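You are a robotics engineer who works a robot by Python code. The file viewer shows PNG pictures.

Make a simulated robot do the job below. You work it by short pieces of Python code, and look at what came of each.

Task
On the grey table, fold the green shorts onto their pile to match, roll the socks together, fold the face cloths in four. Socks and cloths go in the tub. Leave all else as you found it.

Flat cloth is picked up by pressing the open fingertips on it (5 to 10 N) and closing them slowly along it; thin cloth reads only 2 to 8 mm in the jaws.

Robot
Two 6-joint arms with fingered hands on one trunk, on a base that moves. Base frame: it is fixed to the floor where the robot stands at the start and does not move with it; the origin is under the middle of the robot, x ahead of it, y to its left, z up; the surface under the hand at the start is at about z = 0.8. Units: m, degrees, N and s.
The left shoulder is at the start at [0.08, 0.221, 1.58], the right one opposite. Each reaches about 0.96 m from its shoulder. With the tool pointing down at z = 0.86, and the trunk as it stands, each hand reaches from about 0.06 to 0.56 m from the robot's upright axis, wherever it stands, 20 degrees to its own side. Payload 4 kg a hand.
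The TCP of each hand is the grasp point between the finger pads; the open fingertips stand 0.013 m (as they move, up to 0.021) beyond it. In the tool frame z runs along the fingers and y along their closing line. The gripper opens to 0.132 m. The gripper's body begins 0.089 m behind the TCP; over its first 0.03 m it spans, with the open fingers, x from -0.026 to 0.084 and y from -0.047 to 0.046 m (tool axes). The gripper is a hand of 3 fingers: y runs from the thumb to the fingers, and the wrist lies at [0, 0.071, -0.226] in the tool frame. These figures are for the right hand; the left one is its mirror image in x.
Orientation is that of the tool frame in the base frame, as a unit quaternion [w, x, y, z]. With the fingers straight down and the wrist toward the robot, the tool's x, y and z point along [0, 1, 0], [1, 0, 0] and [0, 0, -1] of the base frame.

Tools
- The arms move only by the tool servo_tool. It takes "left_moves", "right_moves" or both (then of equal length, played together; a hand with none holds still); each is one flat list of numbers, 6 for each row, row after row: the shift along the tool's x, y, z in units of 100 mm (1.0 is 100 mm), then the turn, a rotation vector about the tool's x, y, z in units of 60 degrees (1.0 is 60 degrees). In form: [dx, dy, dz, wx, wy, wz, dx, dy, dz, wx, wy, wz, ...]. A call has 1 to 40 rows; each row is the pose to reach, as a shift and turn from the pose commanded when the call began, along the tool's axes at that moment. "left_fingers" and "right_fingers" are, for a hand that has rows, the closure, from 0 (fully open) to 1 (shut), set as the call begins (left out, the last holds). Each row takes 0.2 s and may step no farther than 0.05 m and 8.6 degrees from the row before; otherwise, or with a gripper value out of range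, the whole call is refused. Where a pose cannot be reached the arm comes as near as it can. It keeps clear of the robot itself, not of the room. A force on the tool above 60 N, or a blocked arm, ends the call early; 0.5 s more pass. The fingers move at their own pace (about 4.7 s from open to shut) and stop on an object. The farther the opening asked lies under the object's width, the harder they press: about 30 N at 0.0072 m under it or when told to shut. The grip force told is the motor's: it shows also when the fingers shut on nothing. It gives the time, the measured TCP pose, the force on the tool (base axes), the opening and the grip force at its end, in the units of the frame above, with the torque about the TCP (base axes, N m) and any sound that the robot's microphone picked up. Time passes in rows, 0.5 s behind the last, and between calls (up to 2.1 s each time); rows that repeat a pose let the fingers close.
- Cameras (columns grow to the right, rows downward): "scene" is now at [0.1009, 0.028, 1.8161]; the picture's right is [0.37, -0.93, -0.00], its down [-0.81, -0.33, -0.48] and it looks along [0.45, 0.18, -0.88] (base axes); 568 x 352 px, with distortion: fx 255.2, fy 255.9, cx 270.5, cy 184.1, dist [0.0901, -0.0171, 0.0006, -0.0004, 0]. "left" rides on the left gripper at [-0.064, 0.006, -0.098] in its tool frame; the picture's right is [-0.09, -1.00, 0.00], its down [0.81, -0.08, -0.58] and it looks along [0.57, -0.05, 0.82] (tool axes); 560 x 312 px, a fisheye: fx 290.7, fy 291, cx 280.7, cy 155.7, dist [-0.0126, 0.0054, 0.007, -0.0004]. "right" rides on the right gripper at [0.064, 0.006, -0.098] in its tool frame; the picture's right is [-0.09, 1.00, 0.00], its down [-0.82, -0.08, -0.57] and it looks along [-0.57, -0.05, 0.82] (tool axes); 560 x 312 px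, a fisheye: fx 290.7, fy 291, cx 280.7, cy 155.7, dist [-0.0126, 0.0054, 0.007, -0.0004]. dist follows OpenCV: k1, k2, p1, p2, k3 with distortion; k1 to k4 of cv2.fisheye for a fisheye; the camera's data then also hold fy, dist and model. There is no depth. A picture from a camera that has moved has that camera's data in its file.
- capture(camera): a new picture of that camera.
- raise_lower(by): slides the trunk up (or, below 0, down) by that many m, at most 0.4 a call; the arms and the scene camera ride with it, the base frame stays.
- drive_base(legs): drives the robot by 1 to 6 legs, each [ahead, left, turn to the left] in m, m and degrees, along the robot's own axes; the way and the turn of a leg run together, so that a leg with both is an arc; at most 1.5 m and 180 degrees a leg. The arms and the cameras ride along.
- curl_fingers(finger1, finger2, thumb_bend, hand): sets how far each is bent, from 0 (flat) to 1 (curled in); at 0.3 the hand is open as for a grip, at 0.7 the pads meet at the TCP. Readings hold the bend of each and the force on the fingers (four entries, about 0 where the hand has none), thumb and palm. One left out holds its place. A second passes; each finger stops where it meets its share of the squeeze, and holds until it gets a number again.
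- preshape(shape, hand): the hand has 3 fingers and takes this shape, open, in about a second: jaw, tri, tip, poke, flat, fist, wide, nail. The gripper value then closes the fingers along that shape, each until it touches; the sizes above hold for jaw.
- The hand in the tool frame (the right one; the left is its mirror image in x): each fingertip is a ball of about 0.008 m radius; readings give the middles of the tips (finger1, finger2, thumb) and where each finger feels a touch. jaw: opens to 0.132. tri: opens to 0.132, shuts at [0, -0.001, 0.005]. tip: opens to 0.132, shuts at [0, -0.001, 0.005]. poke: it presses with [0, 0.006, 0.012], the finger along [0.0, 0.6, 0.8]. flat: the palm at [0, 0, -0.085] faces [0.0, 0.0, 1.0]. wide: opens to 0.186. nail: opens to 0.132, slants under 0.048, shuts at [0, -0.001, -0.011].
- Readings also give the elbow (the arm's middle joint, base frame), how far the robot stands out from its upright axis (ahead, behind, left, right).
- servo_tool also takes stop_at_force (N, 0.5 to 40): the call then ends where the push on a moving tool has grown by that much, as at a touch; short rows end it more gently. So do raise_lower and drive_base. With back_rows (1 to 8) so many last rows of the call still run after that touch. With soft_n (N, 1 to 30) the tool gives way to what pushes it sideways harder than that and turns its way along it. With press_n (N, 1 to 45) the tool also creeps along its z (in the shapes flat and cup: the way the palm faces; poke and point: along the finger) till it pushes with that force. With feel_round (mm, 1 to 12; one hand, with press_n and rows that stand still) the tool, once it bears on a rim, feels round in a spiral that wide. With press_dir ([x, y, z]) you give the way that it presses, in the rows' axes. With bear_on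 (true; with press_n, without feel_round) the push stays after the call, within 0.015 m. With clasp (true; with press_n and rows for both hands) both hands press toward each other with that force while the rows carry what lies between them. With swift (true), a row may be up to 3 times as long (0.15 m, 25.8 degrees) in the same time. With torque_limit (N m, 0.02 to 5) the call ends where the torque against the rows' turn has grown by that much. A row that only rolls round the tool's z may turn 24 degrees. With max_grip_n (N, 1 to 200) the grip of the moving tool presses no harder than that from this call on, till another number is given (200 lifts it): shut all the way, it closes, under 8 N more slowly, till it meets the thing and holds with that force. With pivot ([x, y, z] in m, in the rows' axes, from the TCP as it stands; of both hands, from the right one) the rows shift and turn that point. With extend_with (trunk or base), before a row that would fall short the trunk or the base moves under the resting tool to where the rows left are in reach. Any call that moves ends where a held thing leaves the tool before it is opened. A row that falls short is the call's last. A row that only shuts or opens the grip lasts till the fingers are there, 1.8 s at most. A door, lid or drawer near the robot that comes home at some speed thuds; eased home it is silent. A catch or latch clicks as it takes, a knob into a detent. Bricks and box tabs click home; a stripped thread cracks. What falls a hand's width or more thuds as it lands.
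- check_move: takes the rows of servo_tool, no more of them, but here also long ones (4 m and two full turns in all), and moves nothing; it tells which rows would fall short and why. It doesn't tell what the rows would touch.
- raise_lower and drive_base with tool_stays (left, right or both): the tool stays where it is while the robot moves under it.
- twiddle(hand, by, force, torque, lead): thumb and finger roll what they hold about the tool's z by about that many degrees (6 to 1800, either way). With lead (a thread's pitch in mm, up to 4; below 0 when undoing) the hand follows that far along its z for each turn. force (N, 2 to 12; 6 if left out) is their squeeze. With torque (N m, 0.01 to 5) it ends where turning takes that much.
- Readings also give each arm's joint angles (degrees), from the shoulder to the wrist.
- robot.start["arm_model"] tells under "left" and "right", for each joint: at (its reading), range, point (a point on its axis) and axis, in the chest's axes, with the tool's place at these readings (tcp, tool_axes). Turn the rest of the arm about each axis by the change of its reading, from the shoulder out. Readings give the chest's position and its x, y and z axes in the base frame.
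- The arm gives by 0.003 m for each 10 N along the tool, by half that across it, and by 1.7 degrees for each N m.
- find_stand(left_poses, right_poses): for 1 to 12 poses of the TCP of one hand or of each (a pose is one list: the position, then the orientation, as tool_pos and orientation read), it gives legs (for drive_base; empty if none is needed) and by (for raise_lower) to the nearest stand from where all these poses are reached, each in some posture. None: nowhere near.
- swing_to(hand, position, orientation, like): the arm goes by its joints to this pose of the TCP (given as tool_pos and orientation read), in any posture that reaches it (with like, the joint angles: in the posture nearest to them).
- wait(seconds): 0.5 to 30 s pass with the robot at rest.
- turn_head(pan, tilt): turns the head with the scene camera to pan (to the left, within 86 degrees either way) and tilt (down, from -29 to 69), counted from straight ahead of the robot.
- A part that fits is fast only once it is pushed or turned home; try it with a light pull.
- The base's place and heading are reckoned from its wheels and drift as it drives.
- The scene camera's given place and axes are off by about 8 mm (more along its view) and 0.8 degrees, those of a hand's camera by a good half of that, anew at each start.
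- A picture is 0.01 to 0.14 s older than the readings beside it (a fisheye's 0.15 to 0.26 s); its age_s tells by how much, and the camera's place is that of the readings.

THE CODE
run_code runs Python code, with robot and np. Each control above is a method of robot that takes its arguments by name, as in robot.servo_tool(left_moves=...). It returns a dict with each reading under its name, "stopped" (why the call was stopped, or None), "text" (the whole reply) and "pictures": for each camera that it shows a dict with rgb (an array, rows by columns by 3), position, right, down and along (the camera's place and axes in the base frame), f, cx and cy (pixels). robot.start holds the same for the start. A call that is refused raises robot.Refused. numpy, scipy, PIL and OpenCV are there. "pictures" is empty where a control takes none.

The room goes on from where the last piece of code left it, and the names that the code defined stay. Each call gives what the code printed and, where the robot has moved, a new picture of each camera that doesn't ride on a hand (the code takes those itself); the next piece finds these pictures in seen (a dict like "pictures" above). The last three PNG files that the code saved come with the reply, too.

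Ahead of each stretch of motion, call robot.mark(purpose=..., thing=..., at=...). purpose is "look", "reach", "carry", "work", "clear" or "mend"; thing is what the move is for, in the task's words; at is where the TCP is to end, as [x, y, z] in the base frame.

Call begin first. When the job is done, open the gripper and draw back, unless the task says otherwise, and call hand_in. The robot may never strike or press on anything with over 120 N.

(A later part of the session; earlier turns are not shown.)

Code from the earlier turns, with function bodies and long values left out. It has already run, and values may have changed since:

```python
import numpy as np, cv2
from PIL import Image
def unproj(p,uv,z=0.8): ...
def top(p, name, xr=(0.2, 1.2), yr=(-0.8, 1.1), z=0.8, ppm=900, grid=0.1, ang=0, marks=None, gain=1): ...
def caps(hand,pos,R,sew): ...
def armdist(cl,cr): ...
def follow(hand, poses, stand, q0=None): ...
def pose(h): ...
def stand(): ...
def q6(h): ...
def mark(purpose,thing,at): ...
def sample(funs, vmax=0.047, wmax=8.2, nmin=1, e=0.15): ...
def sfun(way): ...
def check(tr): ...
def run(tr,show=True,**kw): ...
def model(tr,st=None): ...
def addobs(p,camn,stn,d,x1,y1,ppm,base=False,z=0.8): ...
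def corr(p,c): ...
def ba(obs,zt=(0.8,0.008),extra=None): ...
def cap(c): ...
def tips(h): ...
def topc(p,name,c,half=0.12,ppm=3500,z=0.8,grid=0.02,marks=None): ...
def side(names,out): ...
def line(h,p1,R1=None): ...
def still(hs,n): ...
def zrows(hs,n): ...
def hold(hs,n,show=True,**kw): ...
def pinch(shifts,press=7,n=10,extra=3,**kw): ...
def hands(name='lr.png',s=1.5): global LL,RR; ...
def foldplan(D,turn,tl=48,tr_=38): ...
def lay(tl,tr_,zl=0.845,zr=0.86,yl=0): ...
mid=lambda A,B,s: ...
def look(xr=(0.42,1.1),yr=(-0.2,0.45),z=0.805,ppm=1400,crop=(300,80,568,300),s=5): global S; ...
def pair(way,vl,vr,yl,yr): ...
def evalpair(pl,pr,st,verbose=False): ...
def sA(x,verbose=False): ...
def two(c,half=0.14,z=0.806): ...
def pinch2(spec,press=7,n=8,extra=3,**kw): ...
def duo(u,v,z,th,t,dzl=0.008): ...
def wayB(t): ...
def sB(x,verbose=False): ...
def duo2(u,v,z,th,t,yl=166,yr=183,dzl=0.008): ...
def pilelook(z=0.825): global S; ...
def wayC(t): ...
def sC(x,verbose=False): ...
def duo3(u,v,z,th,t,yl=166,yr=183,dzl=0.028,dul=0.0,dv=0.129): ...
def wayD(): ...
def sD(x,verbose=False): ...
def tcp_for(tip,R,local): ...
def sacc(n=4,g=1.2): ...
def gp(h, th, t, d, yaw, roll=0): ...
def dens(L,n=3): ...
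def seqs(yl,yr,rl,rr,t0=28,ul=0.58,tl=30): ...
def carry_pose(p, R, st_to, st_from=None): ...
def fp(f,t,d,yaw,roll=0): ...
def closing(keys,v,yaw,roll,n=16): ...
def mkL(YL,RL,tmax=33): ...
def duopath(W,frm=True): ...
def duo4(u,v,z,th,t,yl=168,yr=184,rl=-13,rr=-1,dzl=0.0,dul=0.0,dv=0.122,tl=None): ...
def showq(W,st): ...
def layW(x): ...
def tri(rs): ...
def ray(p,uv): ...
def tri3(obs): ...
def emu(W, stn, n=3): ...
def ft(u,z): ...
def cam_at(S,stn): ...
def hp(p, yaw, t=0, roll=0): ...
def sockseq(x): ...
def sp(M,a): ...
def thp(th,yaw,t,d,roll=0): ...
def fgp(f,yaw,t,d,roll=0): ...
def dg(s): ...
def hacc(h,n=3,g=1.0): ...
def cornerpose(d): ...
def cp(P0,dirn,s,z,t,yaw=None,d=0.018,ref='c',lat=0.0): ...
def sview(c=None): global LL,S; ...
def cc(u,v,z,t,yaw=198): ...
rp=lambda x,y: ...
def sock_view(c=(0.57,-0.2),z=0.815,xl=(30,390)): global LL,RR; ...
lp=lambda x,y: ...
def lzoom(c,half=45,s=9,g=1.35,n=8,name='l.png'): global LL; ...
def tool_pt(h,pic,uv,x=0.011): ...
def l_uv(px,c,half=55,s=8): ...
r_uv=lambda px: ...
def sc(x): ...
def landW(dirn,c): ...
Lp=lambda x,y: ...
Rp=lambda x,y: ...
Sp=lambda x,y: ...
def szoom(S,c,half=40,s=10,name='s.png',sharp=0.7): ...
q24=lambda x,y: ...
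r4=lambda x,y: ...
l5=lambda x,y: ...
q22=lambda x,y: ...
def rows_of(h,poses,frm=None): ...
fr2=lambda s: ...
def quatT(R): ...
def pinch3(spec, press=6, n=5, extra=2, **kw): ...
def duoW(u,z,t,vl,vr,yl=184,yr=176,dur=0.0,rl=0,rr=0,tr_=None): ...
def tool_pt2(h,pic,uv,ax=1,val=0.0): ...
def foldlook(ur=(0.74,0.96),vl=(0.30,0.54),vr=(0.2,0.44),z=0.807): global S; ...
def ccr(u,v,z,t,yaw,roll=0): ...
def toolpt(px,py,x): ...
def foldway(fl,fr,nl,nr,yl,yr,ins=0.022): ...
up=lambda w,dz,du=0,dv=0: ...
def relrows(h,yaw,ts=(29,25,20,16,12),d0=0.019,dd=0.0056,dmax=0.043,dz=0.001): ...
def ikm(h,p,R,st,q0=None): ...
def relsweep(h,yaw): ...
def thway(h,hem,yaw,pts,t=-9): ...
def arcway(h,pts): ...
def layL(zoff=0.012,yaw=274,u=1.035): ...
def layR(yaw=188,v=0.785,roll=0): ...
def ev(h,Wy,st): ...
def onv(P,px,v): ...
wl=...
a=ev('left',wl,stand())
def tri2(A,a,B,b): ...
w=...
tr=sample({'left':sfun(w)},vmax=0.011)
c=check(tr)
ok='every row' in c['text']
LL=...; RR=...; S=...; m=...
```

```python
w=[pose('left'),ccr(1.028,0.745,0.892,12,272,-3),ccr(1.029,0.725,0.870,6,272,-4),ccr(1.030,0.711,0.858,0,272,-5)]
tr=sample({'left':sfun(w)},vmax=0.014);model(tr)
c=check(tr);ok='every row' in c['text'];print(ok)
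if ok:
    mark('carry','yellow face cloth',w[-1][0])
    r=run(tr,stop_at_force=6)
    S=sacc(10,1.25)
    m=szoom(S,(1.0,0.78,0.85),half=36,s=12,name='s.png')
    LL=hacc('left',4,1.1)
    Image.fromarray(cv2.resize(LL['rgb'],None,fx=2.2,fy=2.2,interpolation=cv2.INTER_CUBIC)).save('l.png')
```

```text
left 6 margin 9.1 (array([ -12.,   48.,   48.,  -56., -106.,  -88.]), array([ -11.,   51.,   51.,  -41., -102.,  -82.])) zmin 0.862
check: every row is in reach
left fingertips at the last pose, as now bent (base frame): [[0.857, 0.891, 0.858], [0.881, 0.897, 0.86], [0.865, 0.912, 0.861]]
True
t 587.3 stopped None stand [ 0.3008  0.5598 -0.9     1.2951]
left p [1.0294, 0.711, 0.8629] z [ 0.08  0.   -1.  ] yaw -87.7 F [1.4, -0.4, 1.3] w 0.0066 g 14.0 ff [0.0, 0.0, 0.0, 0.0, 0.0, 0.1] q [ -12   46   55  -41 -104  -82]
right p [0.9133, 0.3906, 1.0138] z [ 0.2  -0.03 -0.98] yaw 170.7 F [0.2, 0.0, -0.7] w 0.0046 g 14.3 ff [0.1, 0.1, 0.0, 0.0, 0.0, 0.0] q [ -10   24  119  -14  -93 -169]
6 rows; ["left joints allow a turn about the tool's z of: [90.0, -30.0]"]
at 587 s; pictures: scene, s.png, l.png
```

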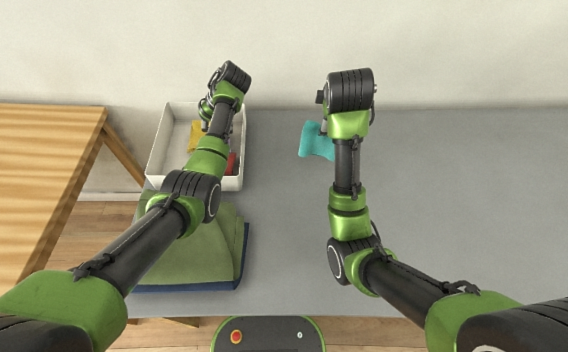

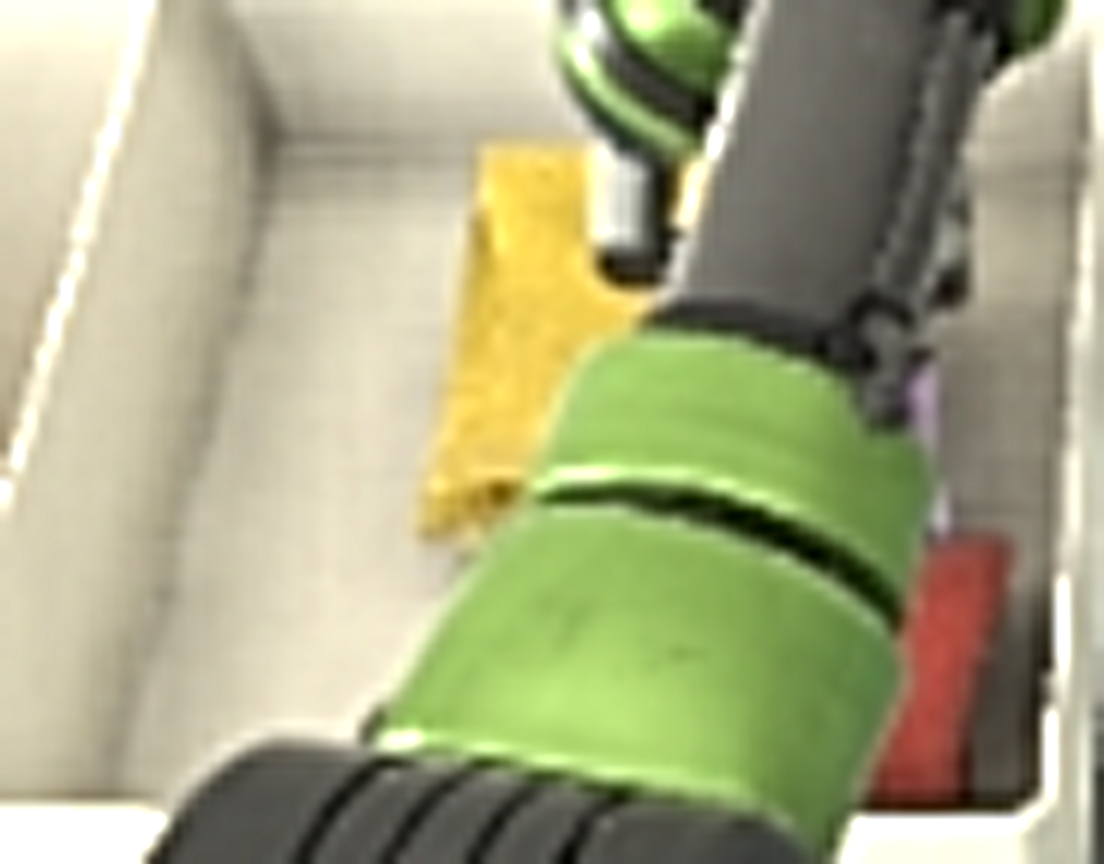

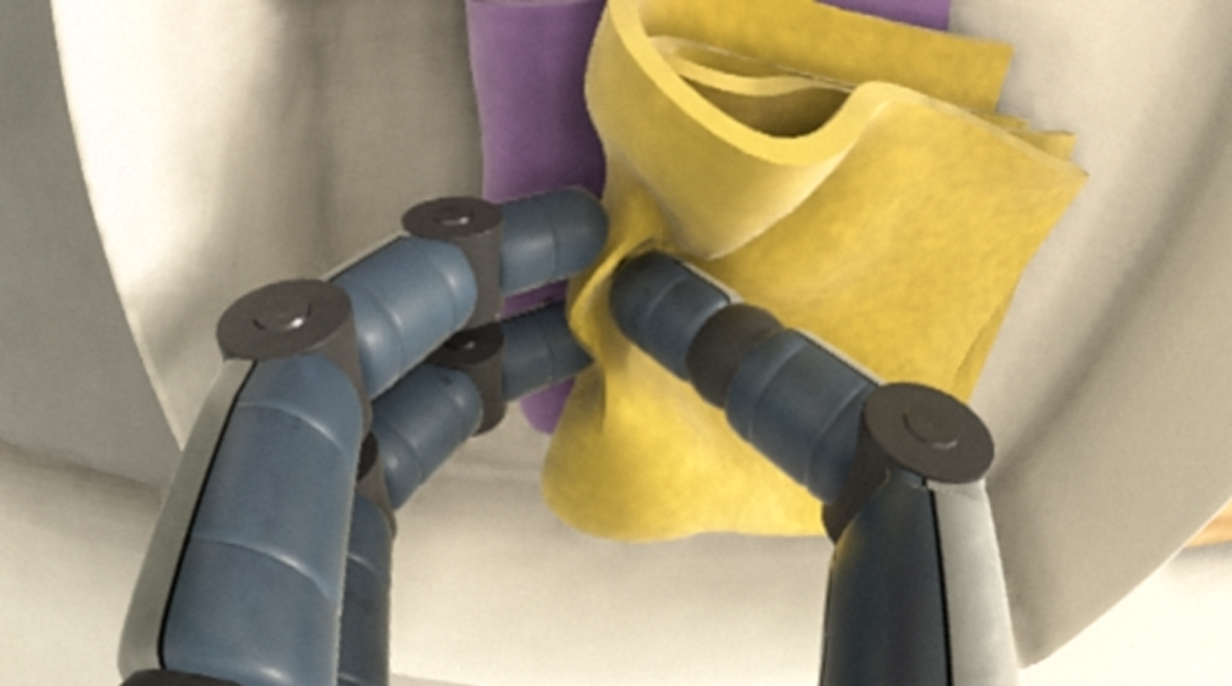

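```python
p0,R0=pose('left')
rel=[(p0+np.array([0,dv_,dz]),R0) for dv_,dz in ((0,0),(0.0005,0.001),(0.001,0.003),(0.001,0.008),(0.002,0.018),(0.003,0.035))]
wl=[rel[-1],hp((1.025,0.72,0.94),268,1,-6),hp((1.0,0.82,0.995),250,2,-5),hp((0.945,0.95,1.04),230,2,-2),hp((0.89,1.02,1.06),217,2,0)]
pr,Rr=pose('right')
wr=[(pr,Rr),ccr(0.918,0.395,1.02,13,171,0),ccr(0.935,0.44,1.04,15,175,1),ccr(0.965,0.52,1.055,16,180,2),ccr(0.99,0.60,1.06,16,185,4)]
t2=sample({'left':sfun(wl),'right':sfun(wr)},vmax=0.04)
tr={'left':rel+t2['left'],'right':[(pr,Rr)]*len(rel)+t2['right']}
model(tr);c=check(tr);ok='every row' in c['text'];print(ok)
# clearance of the parked left arm from the right arm's laying
st=stand();Cl=follow('left',[wl[-1]],st,np.array([0,30,90,-10,-90,-160]))[2][0]
mm,Q,C=follow('right',dens(layR(190,v=0.775,roll=5),2),st,q6('right'))
print(mm,min(armdist(caps('left',*Cl),caps('right',*c_)) for c_ in C))
if ok:
    mark('clear','yellow face cloth',wl[-1][0])
    r=run(tr,left_fingers=0.70)
    S=sacc(10,1.2)
    m=szoom(S,(1.0,0.75,0.85),half=45,s=10,name='s.png')
    hands(s=1.6)
    top(S,'t.png',xr=(0.84,1.18),yr=(0.60,0.94),z=0.84,ppm=2800,grid=0.02)
```

```text
left 17 margin -0.1 (array([ -11.,   38.,   51.,  -44., -107., -172.]), array([  24.,   49.,  107.,   -9., -101.,  -81.])) zmin 0.863
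right 17 margin 3.0 (array([ -27.,   25.,   95.,  -16.,  -92., -169.]), array([ -11.,   42.,  118.,  -14.,  -82., -163.])) zmin 1.014
armdist 0.161
check: every row is in reach
left fingertips at the last pose, as now bent (base frame): [[0.655, 1.18, 1.056], [0.673, 1.164, 1.056], [0.675, 1.184, 1.058]]
right fingertips at the last pose, as now bent (base frame): [[0.846, 0.771, 1.058], [0.839, 0.794, 1.059], [0.859, 0.787, 1.065]]
True
17.91530565256722 0.14191802934669495
t 592.6 stopped None stand [ 0.3008  0.5598 -0.9     1.2951]
left p [0.8906, 1.0212, 1.0598] z [ 0.03  0.02 -1.  ] yaw -143.3 F [1.8, -1.6, 1.0] w 0.0403 g 0.1 ff [0.1, 0.1, 0.0, 0.0, 0.1, 0.0] q [  25   37  110   -9 -105 -172]
right p [0.989, 0.5993, 1.0653] z [ 0.27  0.09 -0.96] yaw -175.1 F [-0.2, -1.4, -0.8] w 0.0046 g 14.0 ff [0.0, 0.0, 0.0, 0.0, 0.1, 0.0] q [ -27   41   97  -14  -83 -164]
17 rows; ["left joints allow a turn about the tool's z of: [0.0, -50.0]", "right joints allow a turn about the tool's z of: [80.0, 0.0]"]
at 593 s; pictures: scene, s.png, lr.png, t.png
```

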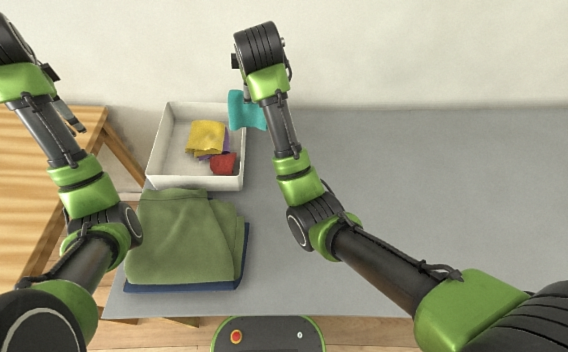

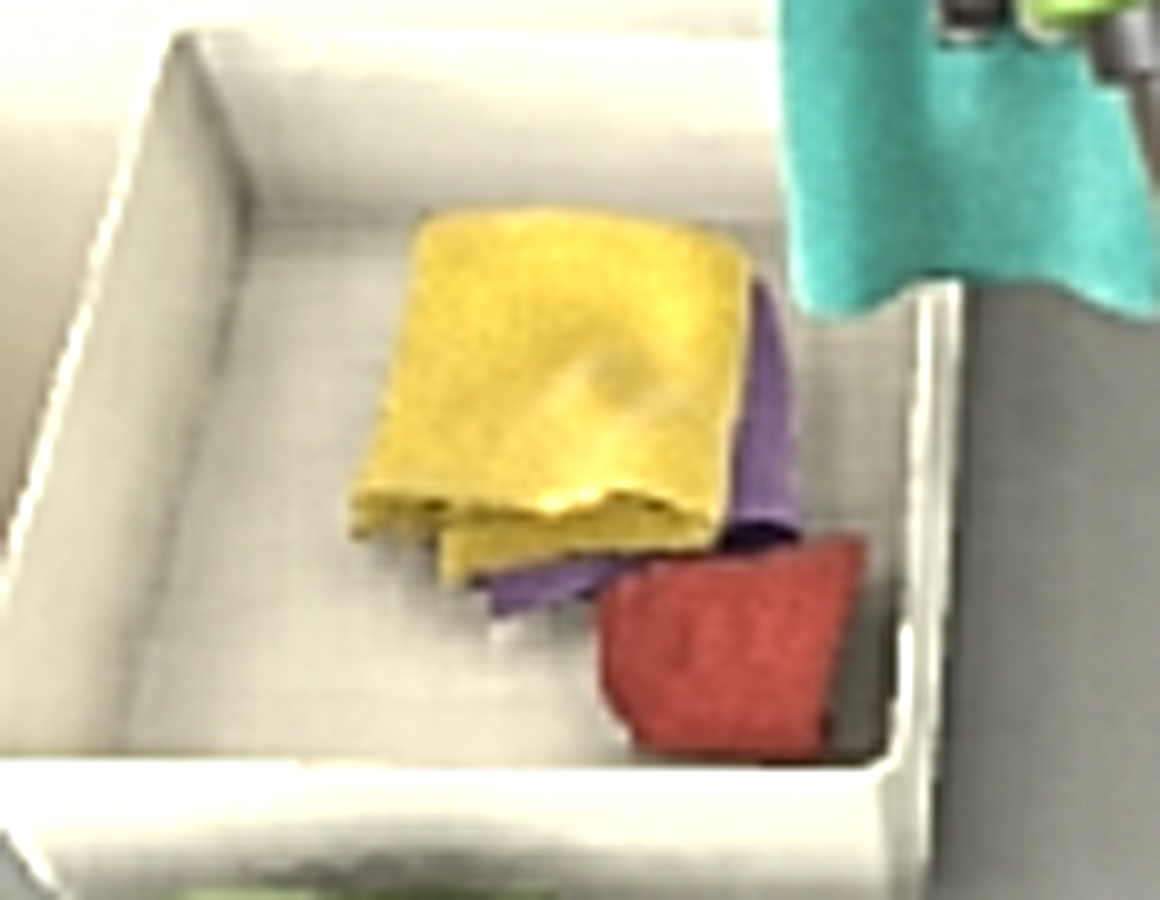

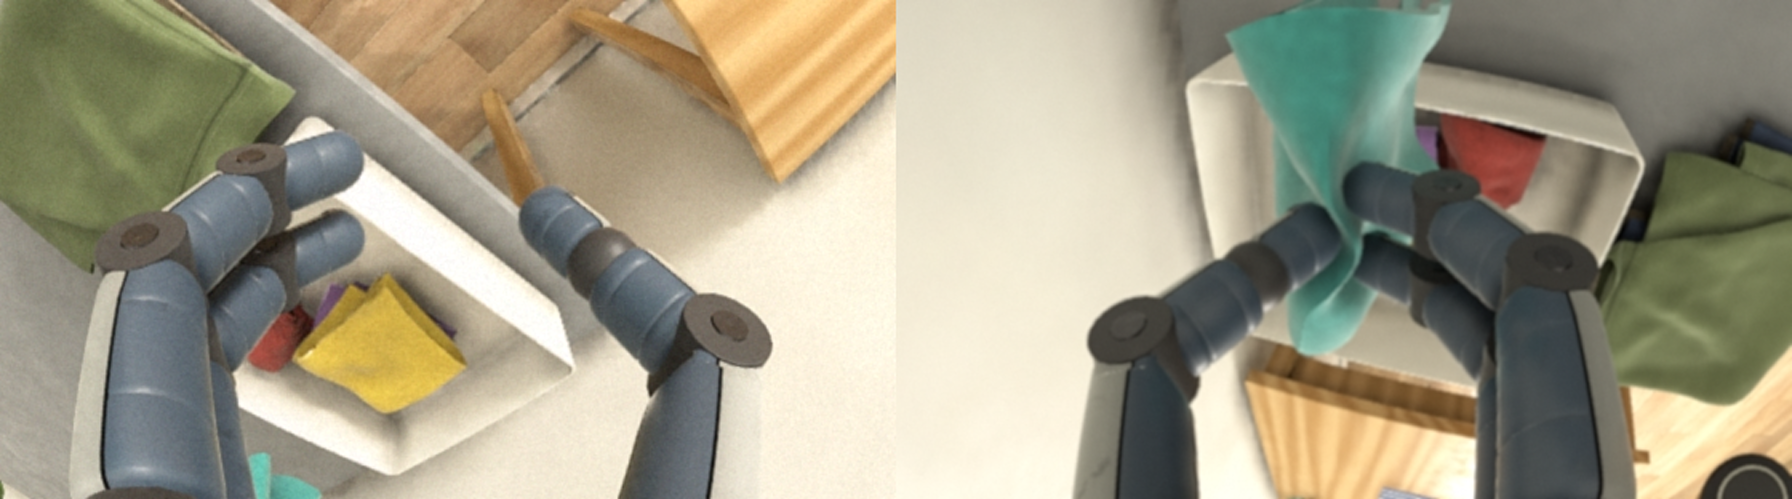

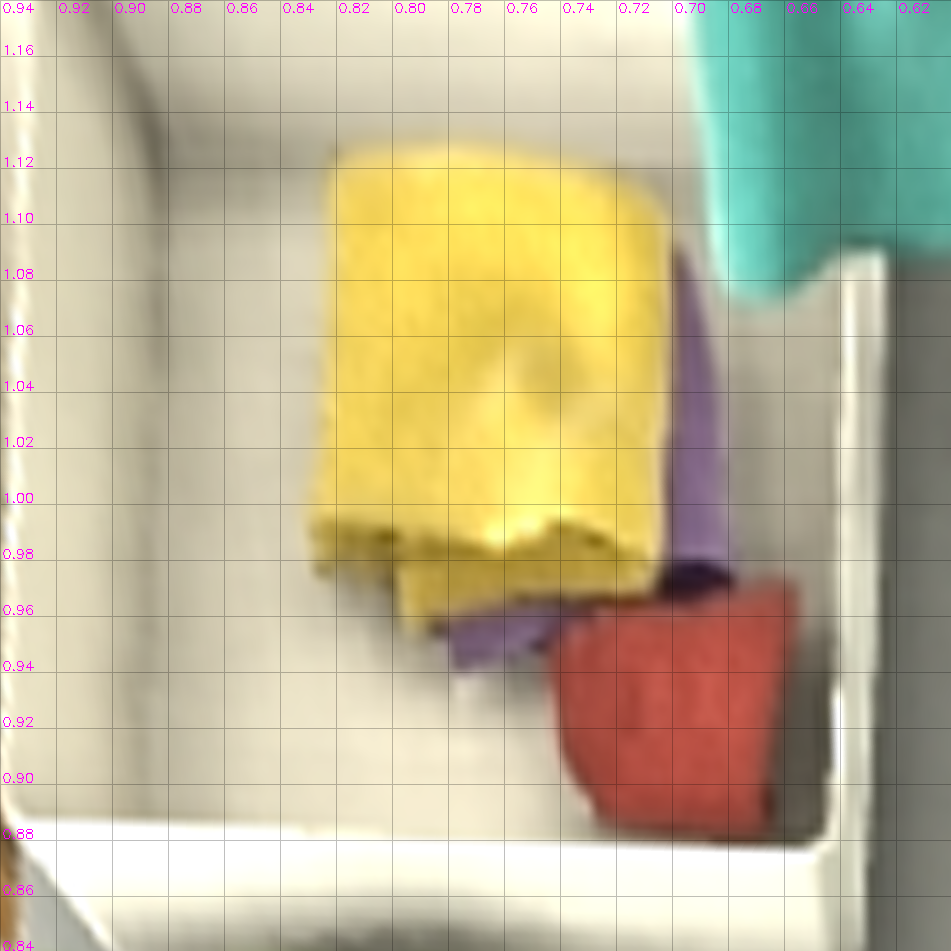

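```python
LL=hacc('left',5,1.0)
for nm,a,b in (('nl',(355,492),(385,275)),('fl',(422,217),(466,367)),('fr',(748,255),(388,411)),('nr',(720,535),(294,358)),('teal near-left tip',(812,316),(262,454))):
    print(nm,tri2(S,m(*a),LL,[[b[0]/1.6,b[1]/1.6]]))
Image.fromarray(cv2.resize(LL['rgb'][150:312,120:330],None,fx=5,fy=5,interpolation=cv2.INTER_CUBIC)).save('l.png')
m2=szoom(S,(0.99,0.62,1.0),half=32,s=14,name='s.png')
```

```text
nl (array([0.996, 0.834, 0.828]), 0.0138)
fl (array([1.108, 0.816, 0.856]), 0.0012)
fr (array([1.096, 0.7  , 0.852]), 0.0055)
nr (array([0.972, 0.703, 0.847]), 0.0055)
teal near-left tip (array([0.977, 0.661, 0.944]), 0.0044)
at 593 s; pictures: l.png, s.png
```

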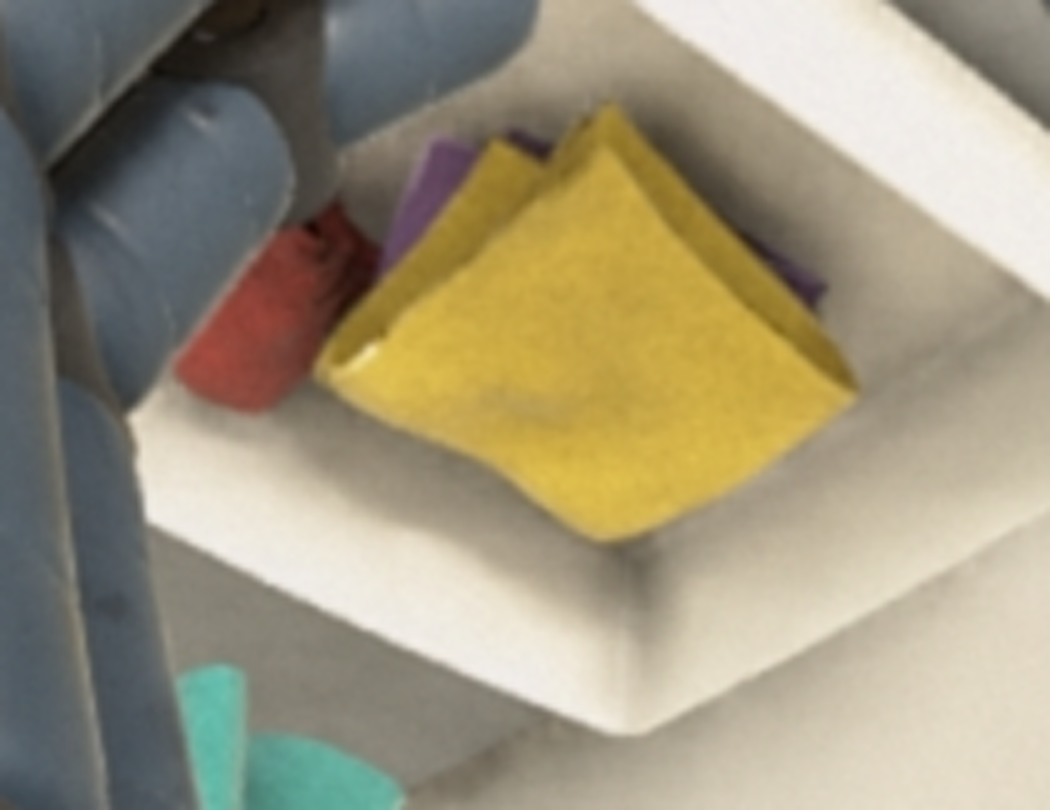

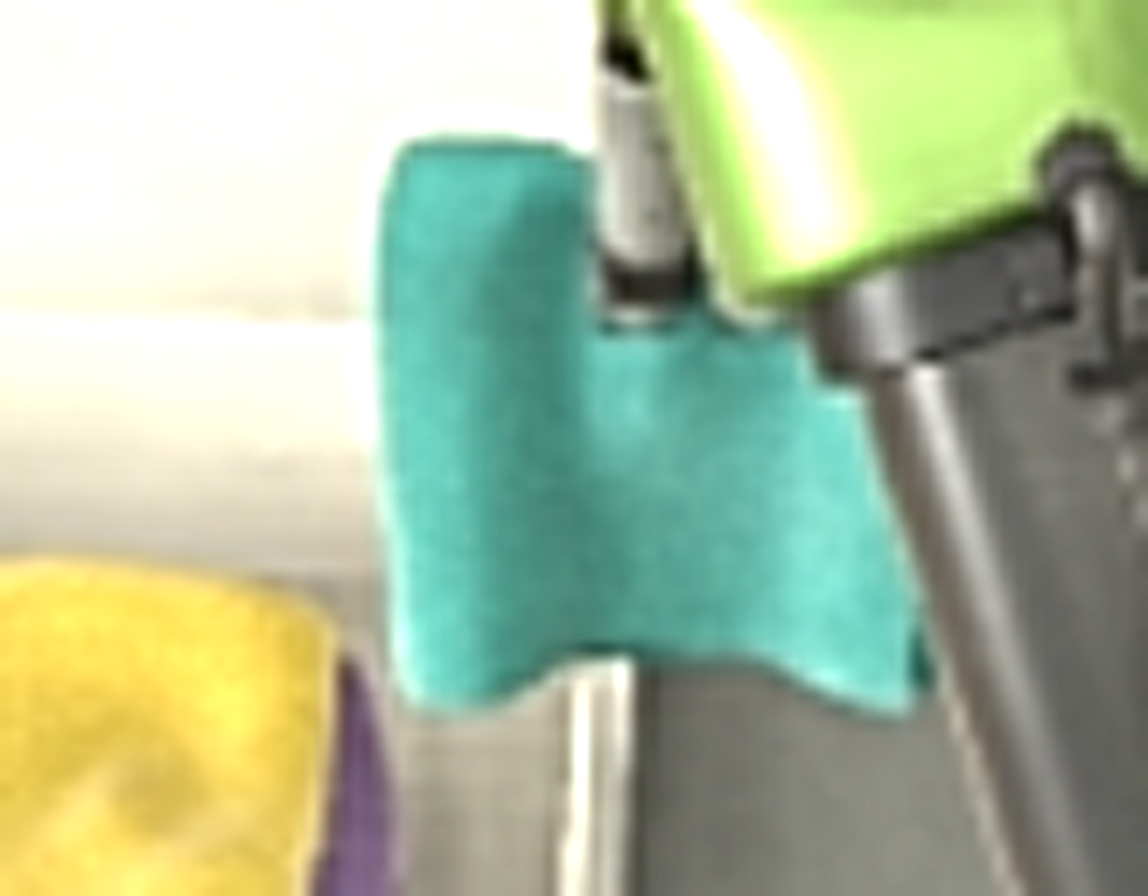

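```python
def layT(yaw=185,roll=5,v=0.768):
    return [ccr(1.082,v,0.993,24,yaw,roll),ccr(1.092,v,0.980,25,yaw,roll),ccr(1.086,v,0.969,24,yaw,roll),ccr(1.064,v,0.965,20,yaw,roll),ccr(1.04,v,0.960,16,yaw,roll),ccr(1.016,v,0.944,14,yaw,roll),ccr(0.992,v,0.915,12,yaw,roll),ccr(0.966,v,0.875,8,yaw,roll)]
for yaw,roll in ((182,5),(185,5),(188,5),(185,8)):
    b=ev('right',layT(yaw,roll),stand());print(yaw,roll,b[0],None if b[1] is None else (np.round(b[1].min(0)),np.round(b[1].max(0))),b[2])
LT=layT(185,5)
w=[pose('right'),ccr(1.025,0.70,1.055,19,186,5),ccr(1.06,0.755,1.025,22,186,5),LT[0]]
tr=sample({'right':sfun(w)},vmax=0.024);model(tr)
c=check(tr);ok='every row' in c['text'];print(ok)
if ok and ev('right',LT,stand())[0]>1:
    mark('carry','teal face cloth',LT[-1][0])
    r=run(tr)
    S=sacc(10,1.2)
    m=szoom(S,(1.04,0.77,0.9),half=36,s=12,name='s.png')
    LL=hacc('left',5,1.0)
    Image.fromarray(cv2.resize(LL['rgb'][150:312,140:370],None,fx=5,fy=5,interpolation=cv2.INTER_CUBIC)).save('l.png')
    RR=hacc('right',3,1.1)
    Image.fromarray(cv2.resize(RR['rgb'],None,fx=2,fy=2,interpolation=cv2.INTER_CUBIC)).save('r.png')
```

```text
182 5 14.8 (array([ -41.,   46.,   37.,  -41.,  -61., -138.]), array([ -37.,   61.,   56.,  -27.,  -44., -130.])) [0.601 0.526 1.062]
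185 5 17.3 (array([ -40.,   46.,   39.,  -36.,  -60., -142.]), array([ -36.,   60.,   57.,  -25.,  -43., -135.])) [0.601 0.522 1.06 ]
188 5 19.3 (array([ -40.,   45.,   41.,  -32.,  -59., -146.]), array([ -36.,   59.,   58.,  -22.,  -41., -140.])) [0.601 0.52  1.057]
185 8 20.6 (array([ -39.,   44.,   43.,  -32.,  -59., -143.]), array([ -35.,   58.,   59.,  -22.,  -42., -137.])) [0.599 0.515 1.052]
right 10 margin 9.6 (array([ -37.,   43.,   44.,  -33.,  -80., -162.]), array([ -28.,   59.,   93.,  -15.,  -47., -138.])) zmin 0.997
check: every row is in reach
right fingertips at the last pose, as now bent (base frame): [[0.902, 0.954, 0.988], [0.895, 0.977, 0.989], [0.913, 0.97, 0.997]]
True
t 596.0 stopped None stand [ 0.3008  0.5598 -0.9     1.2951]
left p [0.8905, 1.0211, 1.0598] z [ 0.03  0.02 -1.  ] yaw -143.3 F [1.7, -1.5, 1.0] w 0.0403 g 0.1 ff [0.0, 0.1, 0.1, 0.0, 0.0, 0.1] q [  25   37  110   -9 -105 -172]
right p [1.0789, 0.7677, 0.9968] z [ 0.39  0.12 -0.91] yaw -174.7 F [-0.6, -1.1, -0.3] w 0.0046 g 13.9 ff [0.1, 0.0, 0.0, 0.0, 0.0, 0.1] q [ -37   56   50  -32  -49 -141]
10 rows; ["right joints allow a turn about the tool's z of: [40.0, -20.0]"]
at 597 s; pictures: scene, s.png, l.png, r.png
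```

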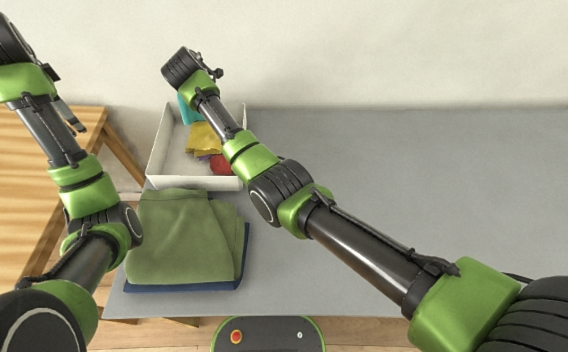

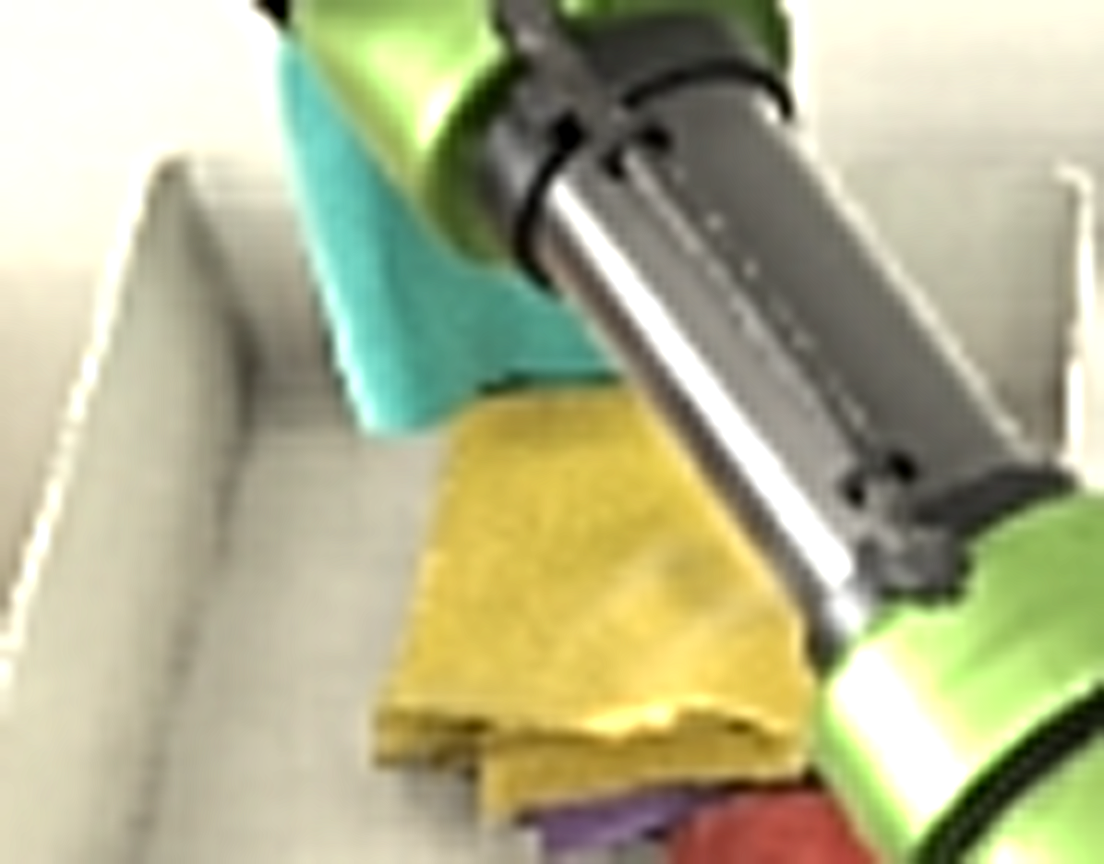

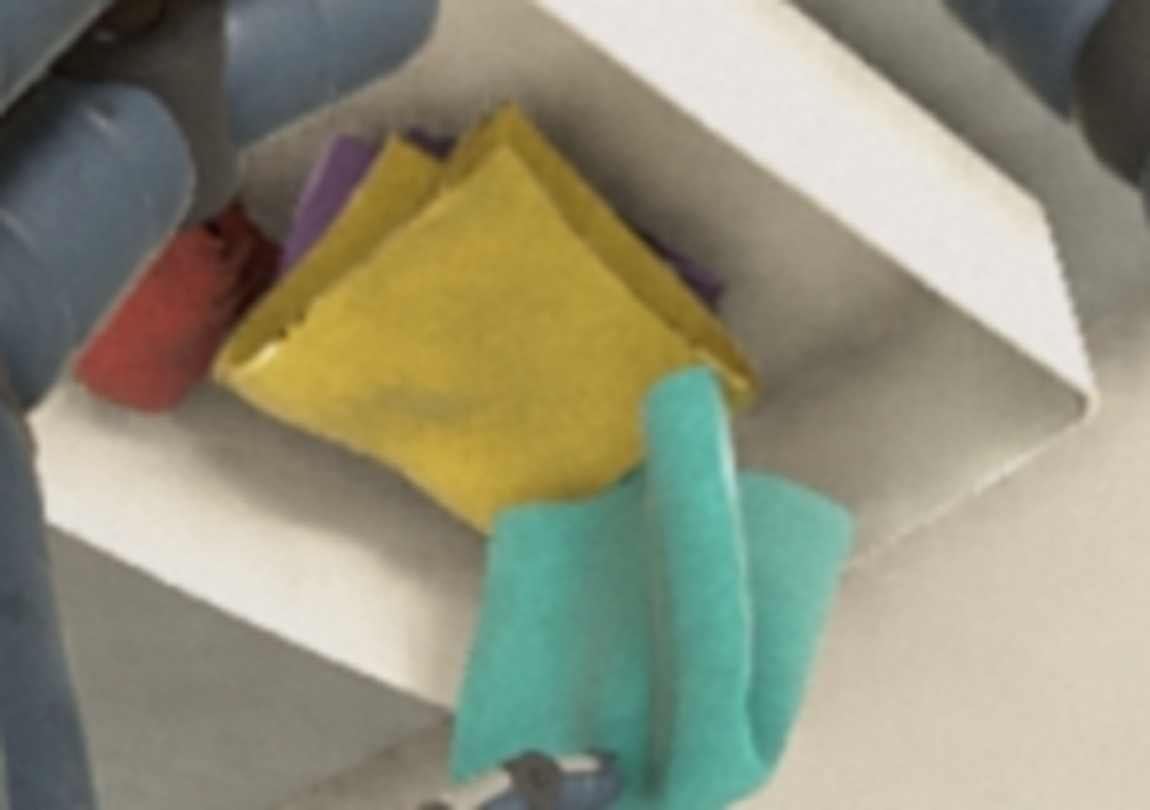

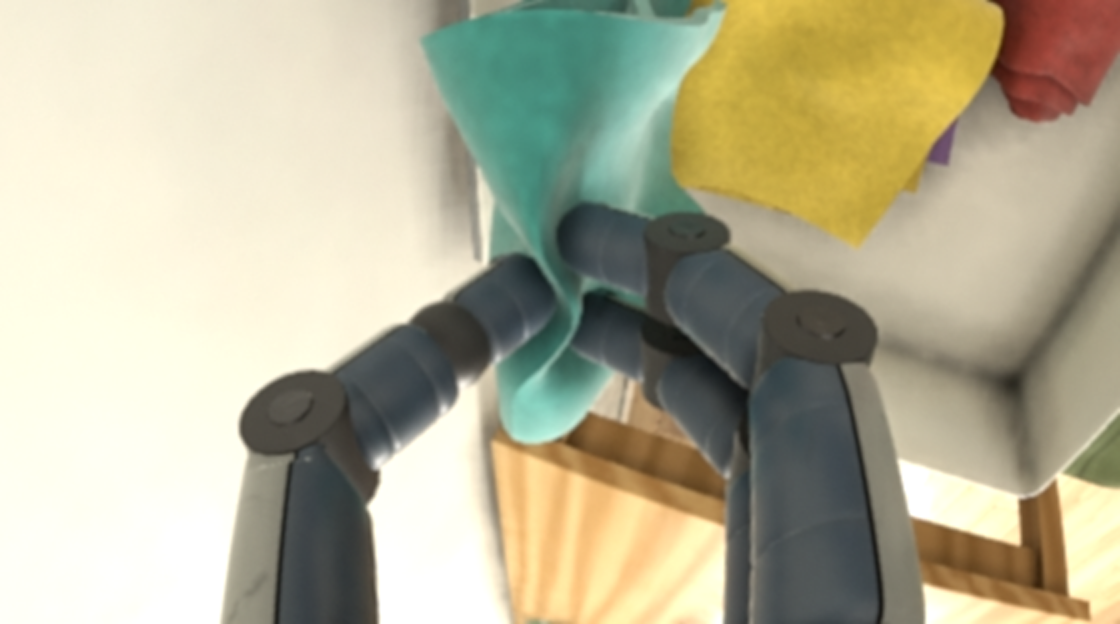

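```python
lp=lambda x,y:[[140+(x+0.5)/5-0.5,150+(y+0.5)/5-0.5]]
print('lead left',tri2(S,m(372,432),LL,lp(706,368)))
print('lead mid',tri2(S,m(520,382),LL,lp(640,470)))
for nm,q,vs in (('lead right',(497,512),(0.70,0.715)),('far left',(852,515),(0.815,0.83)),('far left2',(780,476),(0.80,0.815))):
    print(nm,[onv(LL,lp(*q)[0],v).tolist() for v in vs])
print('yellow nl top',tri2(S,m(378,712),LL,lp(510,148)))
print('rim far-left',unproj(LL,lp(1090,410),0.889),'rim far-right',unproj(S,m(1075,175),0.889),unproj(S,m(165,160),0.889))
```

```text
lead left (array([1.07 , 0.831, 0.874]), 0.0025)
lead mid (array([1.081, 0.789, 0.882]), 0.0017)
lead right [[1.089, 0.7, 0.847], [1.079, 0.715, 0.86]]
far left [[1.148, 0.815, 0.885], [1.13, 0.83, 0.901]]
far left2 [[1.132, 0.8, 0.867], [1.116, 0.815, 0.884]]
yellow nl top (array([0.997, 0.832, 0.834]), 0.0028)
rim far-left [[1.1644 0.8991 0.889 ]] rim far-right [[1.1565 0.6308 0.889 ]] [[1.1632 0.8985 0.889 ]]
at 597 s; pictures: none, as the robot has not moved
```

```python
w=[pose('right'),ccr(1.087,0.768,0.979,25,185,2),ccr(1.083,0.768,0.967,24,184,1),ccr(1.062,0.768,0.962,19,184,1),ccr(1.038,0.768,0.956,15,184,2),ccr(1.015,0.768,0.941,13,184,2)]
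tr=sample({'right':sfun(w)},vmax=0.011);model(tr)
c=check(tr);ok='every row' in c['text'];print(ok)
if ok:
    mark('carry','teal face cloth',(0.965,0.768,0.878))
    r=run(tr)
    S=sacc(10,1.2)
    m=szoom(S,(1.04,0.77,0.9),half=36,s=12,name='s.png')
    LL=hacc('left',5,1.0)
    Image.fromarray(cv2.resize(LL['rgb'][150:312,140:370],None,fx=5,fy=5,interpolation=cv2.INTER_CUBIC)).save('l.png')
    RR=hacc('right',3,1.1)
    Image.fromarray(cv2.resize(RR['rgb'],None,fx=2,fy=2,interpolation=cv2.INTER_CUBIC)).save('r.png')
```

```text
right 10 margin 12.3 (array([ -39.,   54.,   34.,  -43.,  -59., -140.]), array([ -37.,   62.,   50.,  -30.,  -44., -130.])) zmin 0.945
check: every row is in reach
right fingertips at the last pose, as now bent (base frame): [[0.837, 0.941, 0.939], [0.83, 0.964, 0.939], [0.849, 0.957, 0.944]]
True
t 599.2 stopped None stand [ 0.3008  0.5598 -0.9     1.2951]
left p [0.8907, 1.0211, 1.0598] z [ 0.03  0.02 -1.  ] yaw -143.3 F [2.0, -1.5, 1.0] w 0.0403 g 0.0 ff [0.1, 0.0, 0.0, 0.0, 0.1, 0.0] q [  25   37  110   -9 -105 -172]
right p [1.0145, 0.7681, 0.9447] z [ 0.22  0.05 -0.97] yaw -176.2 F [0.1, -0.6, 0.0] w 0.0048 g 14.1 ff [0.0, 0.0, 0.0, 0.0, 0.0, 0.0] q [ -40   52   54  -29  -61 -141]
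10 rows; ["right joints allow a turn about the tool's z of: [40.0, -20.0]"]
at 599 s; pictures: scene, s.png, l.png, r.png
```

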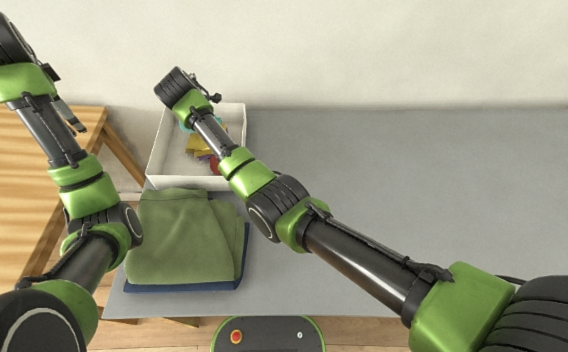

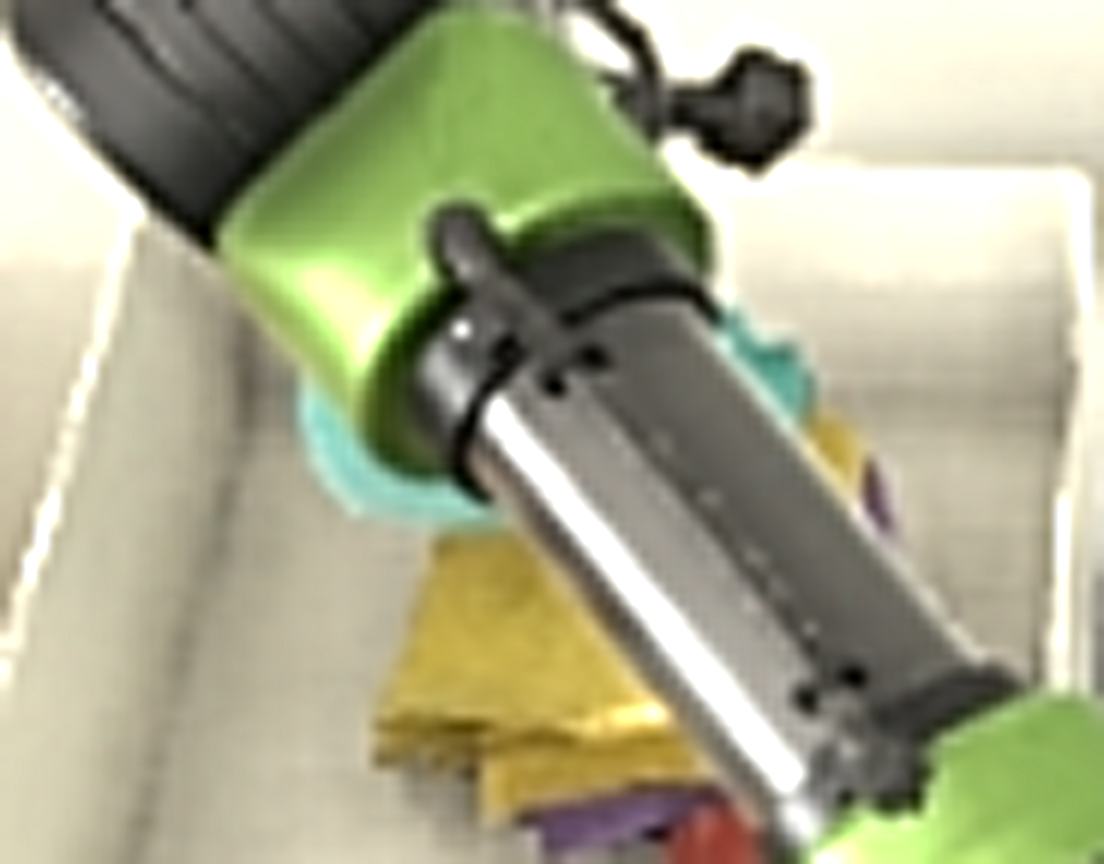

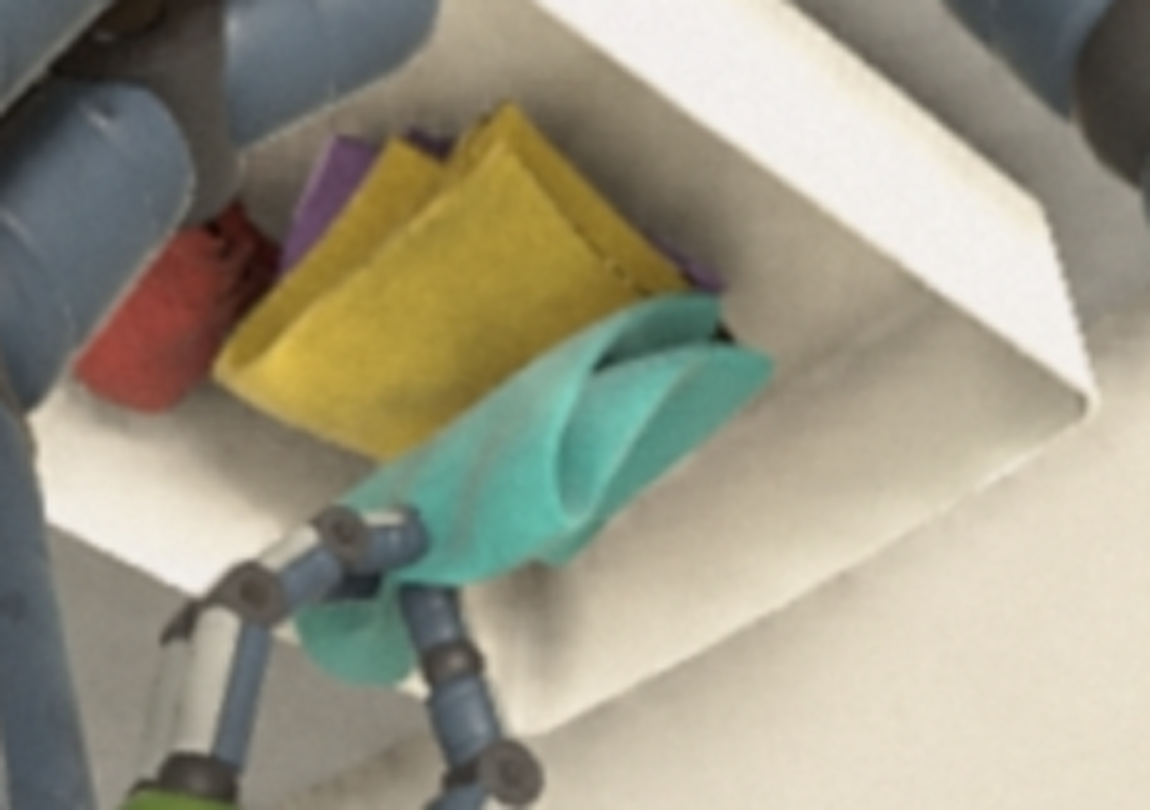

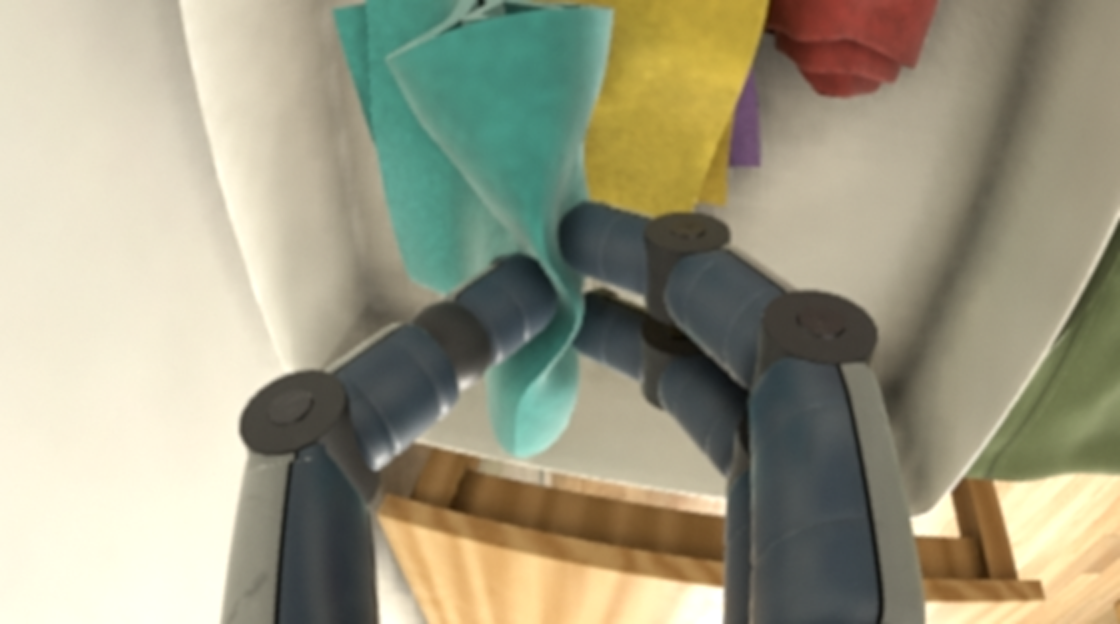

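```python
w=[pose('right'),ccr(0.994,0.767,0.914,13,184,2),ccr(0.976,0.766,0.888,13,184,2),ccr(0.964,0.765,0.871,13,184,2)]
tr=sample({'right':sfun(w)},vmax=0.015);model(tr)
c=check(tr);ok='every row' in c['text'];print(ok)
if ok:
    mark('carry','teal face cloth',w[-1][0])
    r=run(tr,stop_at_force=6)
    LL=hacc('left',5,1.0)
    Image.fromarray(cv2.resize(LL['rgb'][130:312,120:350],None,fx=5,fy=5,interpolation=cv2.INTER_CUBIC)).save('l.png')
    RR=hacc('right',3,1.1)
    Image.fromarray(cv2.resize(RR['rgb'],None,fx=2,fy=2,interpolation=cv2.INTER_CUBIC)).save('r.png')
```

```text
right 6 margin 29.1 (array([ -42.,   43.,   51.,  -33.,  -60., -140.]), array([ -40.,   52.,   59.,  -30.,  -59., -136.])) zmin 0.875
check: every row is in reach
right fingertips at the last pose, as now bent (base frame): [[0.787, 0.927, 0.869], [0.781, 0.95, 0.869], [0.8, 0.943, 0.875]]
True
t 603.4 stopped None stand [ 0.3008  0.5598 -0.9     1.2951]
left p [0.8906, 1.021, 1.0598] z [ 0.03  0.02 -1.  ] yaw -143.3 F [1.9, -1.7, 1.0] w 0.0403 g 0.0 ff [0.0, 0.0, 0.0, 0.0, 0.1, 0.0] q [  25   37  110   -9 -105 -172]
right p [0.9632, 0.7637, 0.8759] z [ 0.23  0.05 -0.97] yaw -176.1 F [0.5, -0.3, 0.1] w 0.0048 g 13.9 ff [0.1, 0.0, 0.1, 0.1, 0.0, 0.0] q [ -42   41   63  -32  -60 -137]
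6 rows; ["right joints allow a turn about the tool's z of: [60.0, -20.0]"]
at 604 s; pictures: scene, l.png, r.png
```

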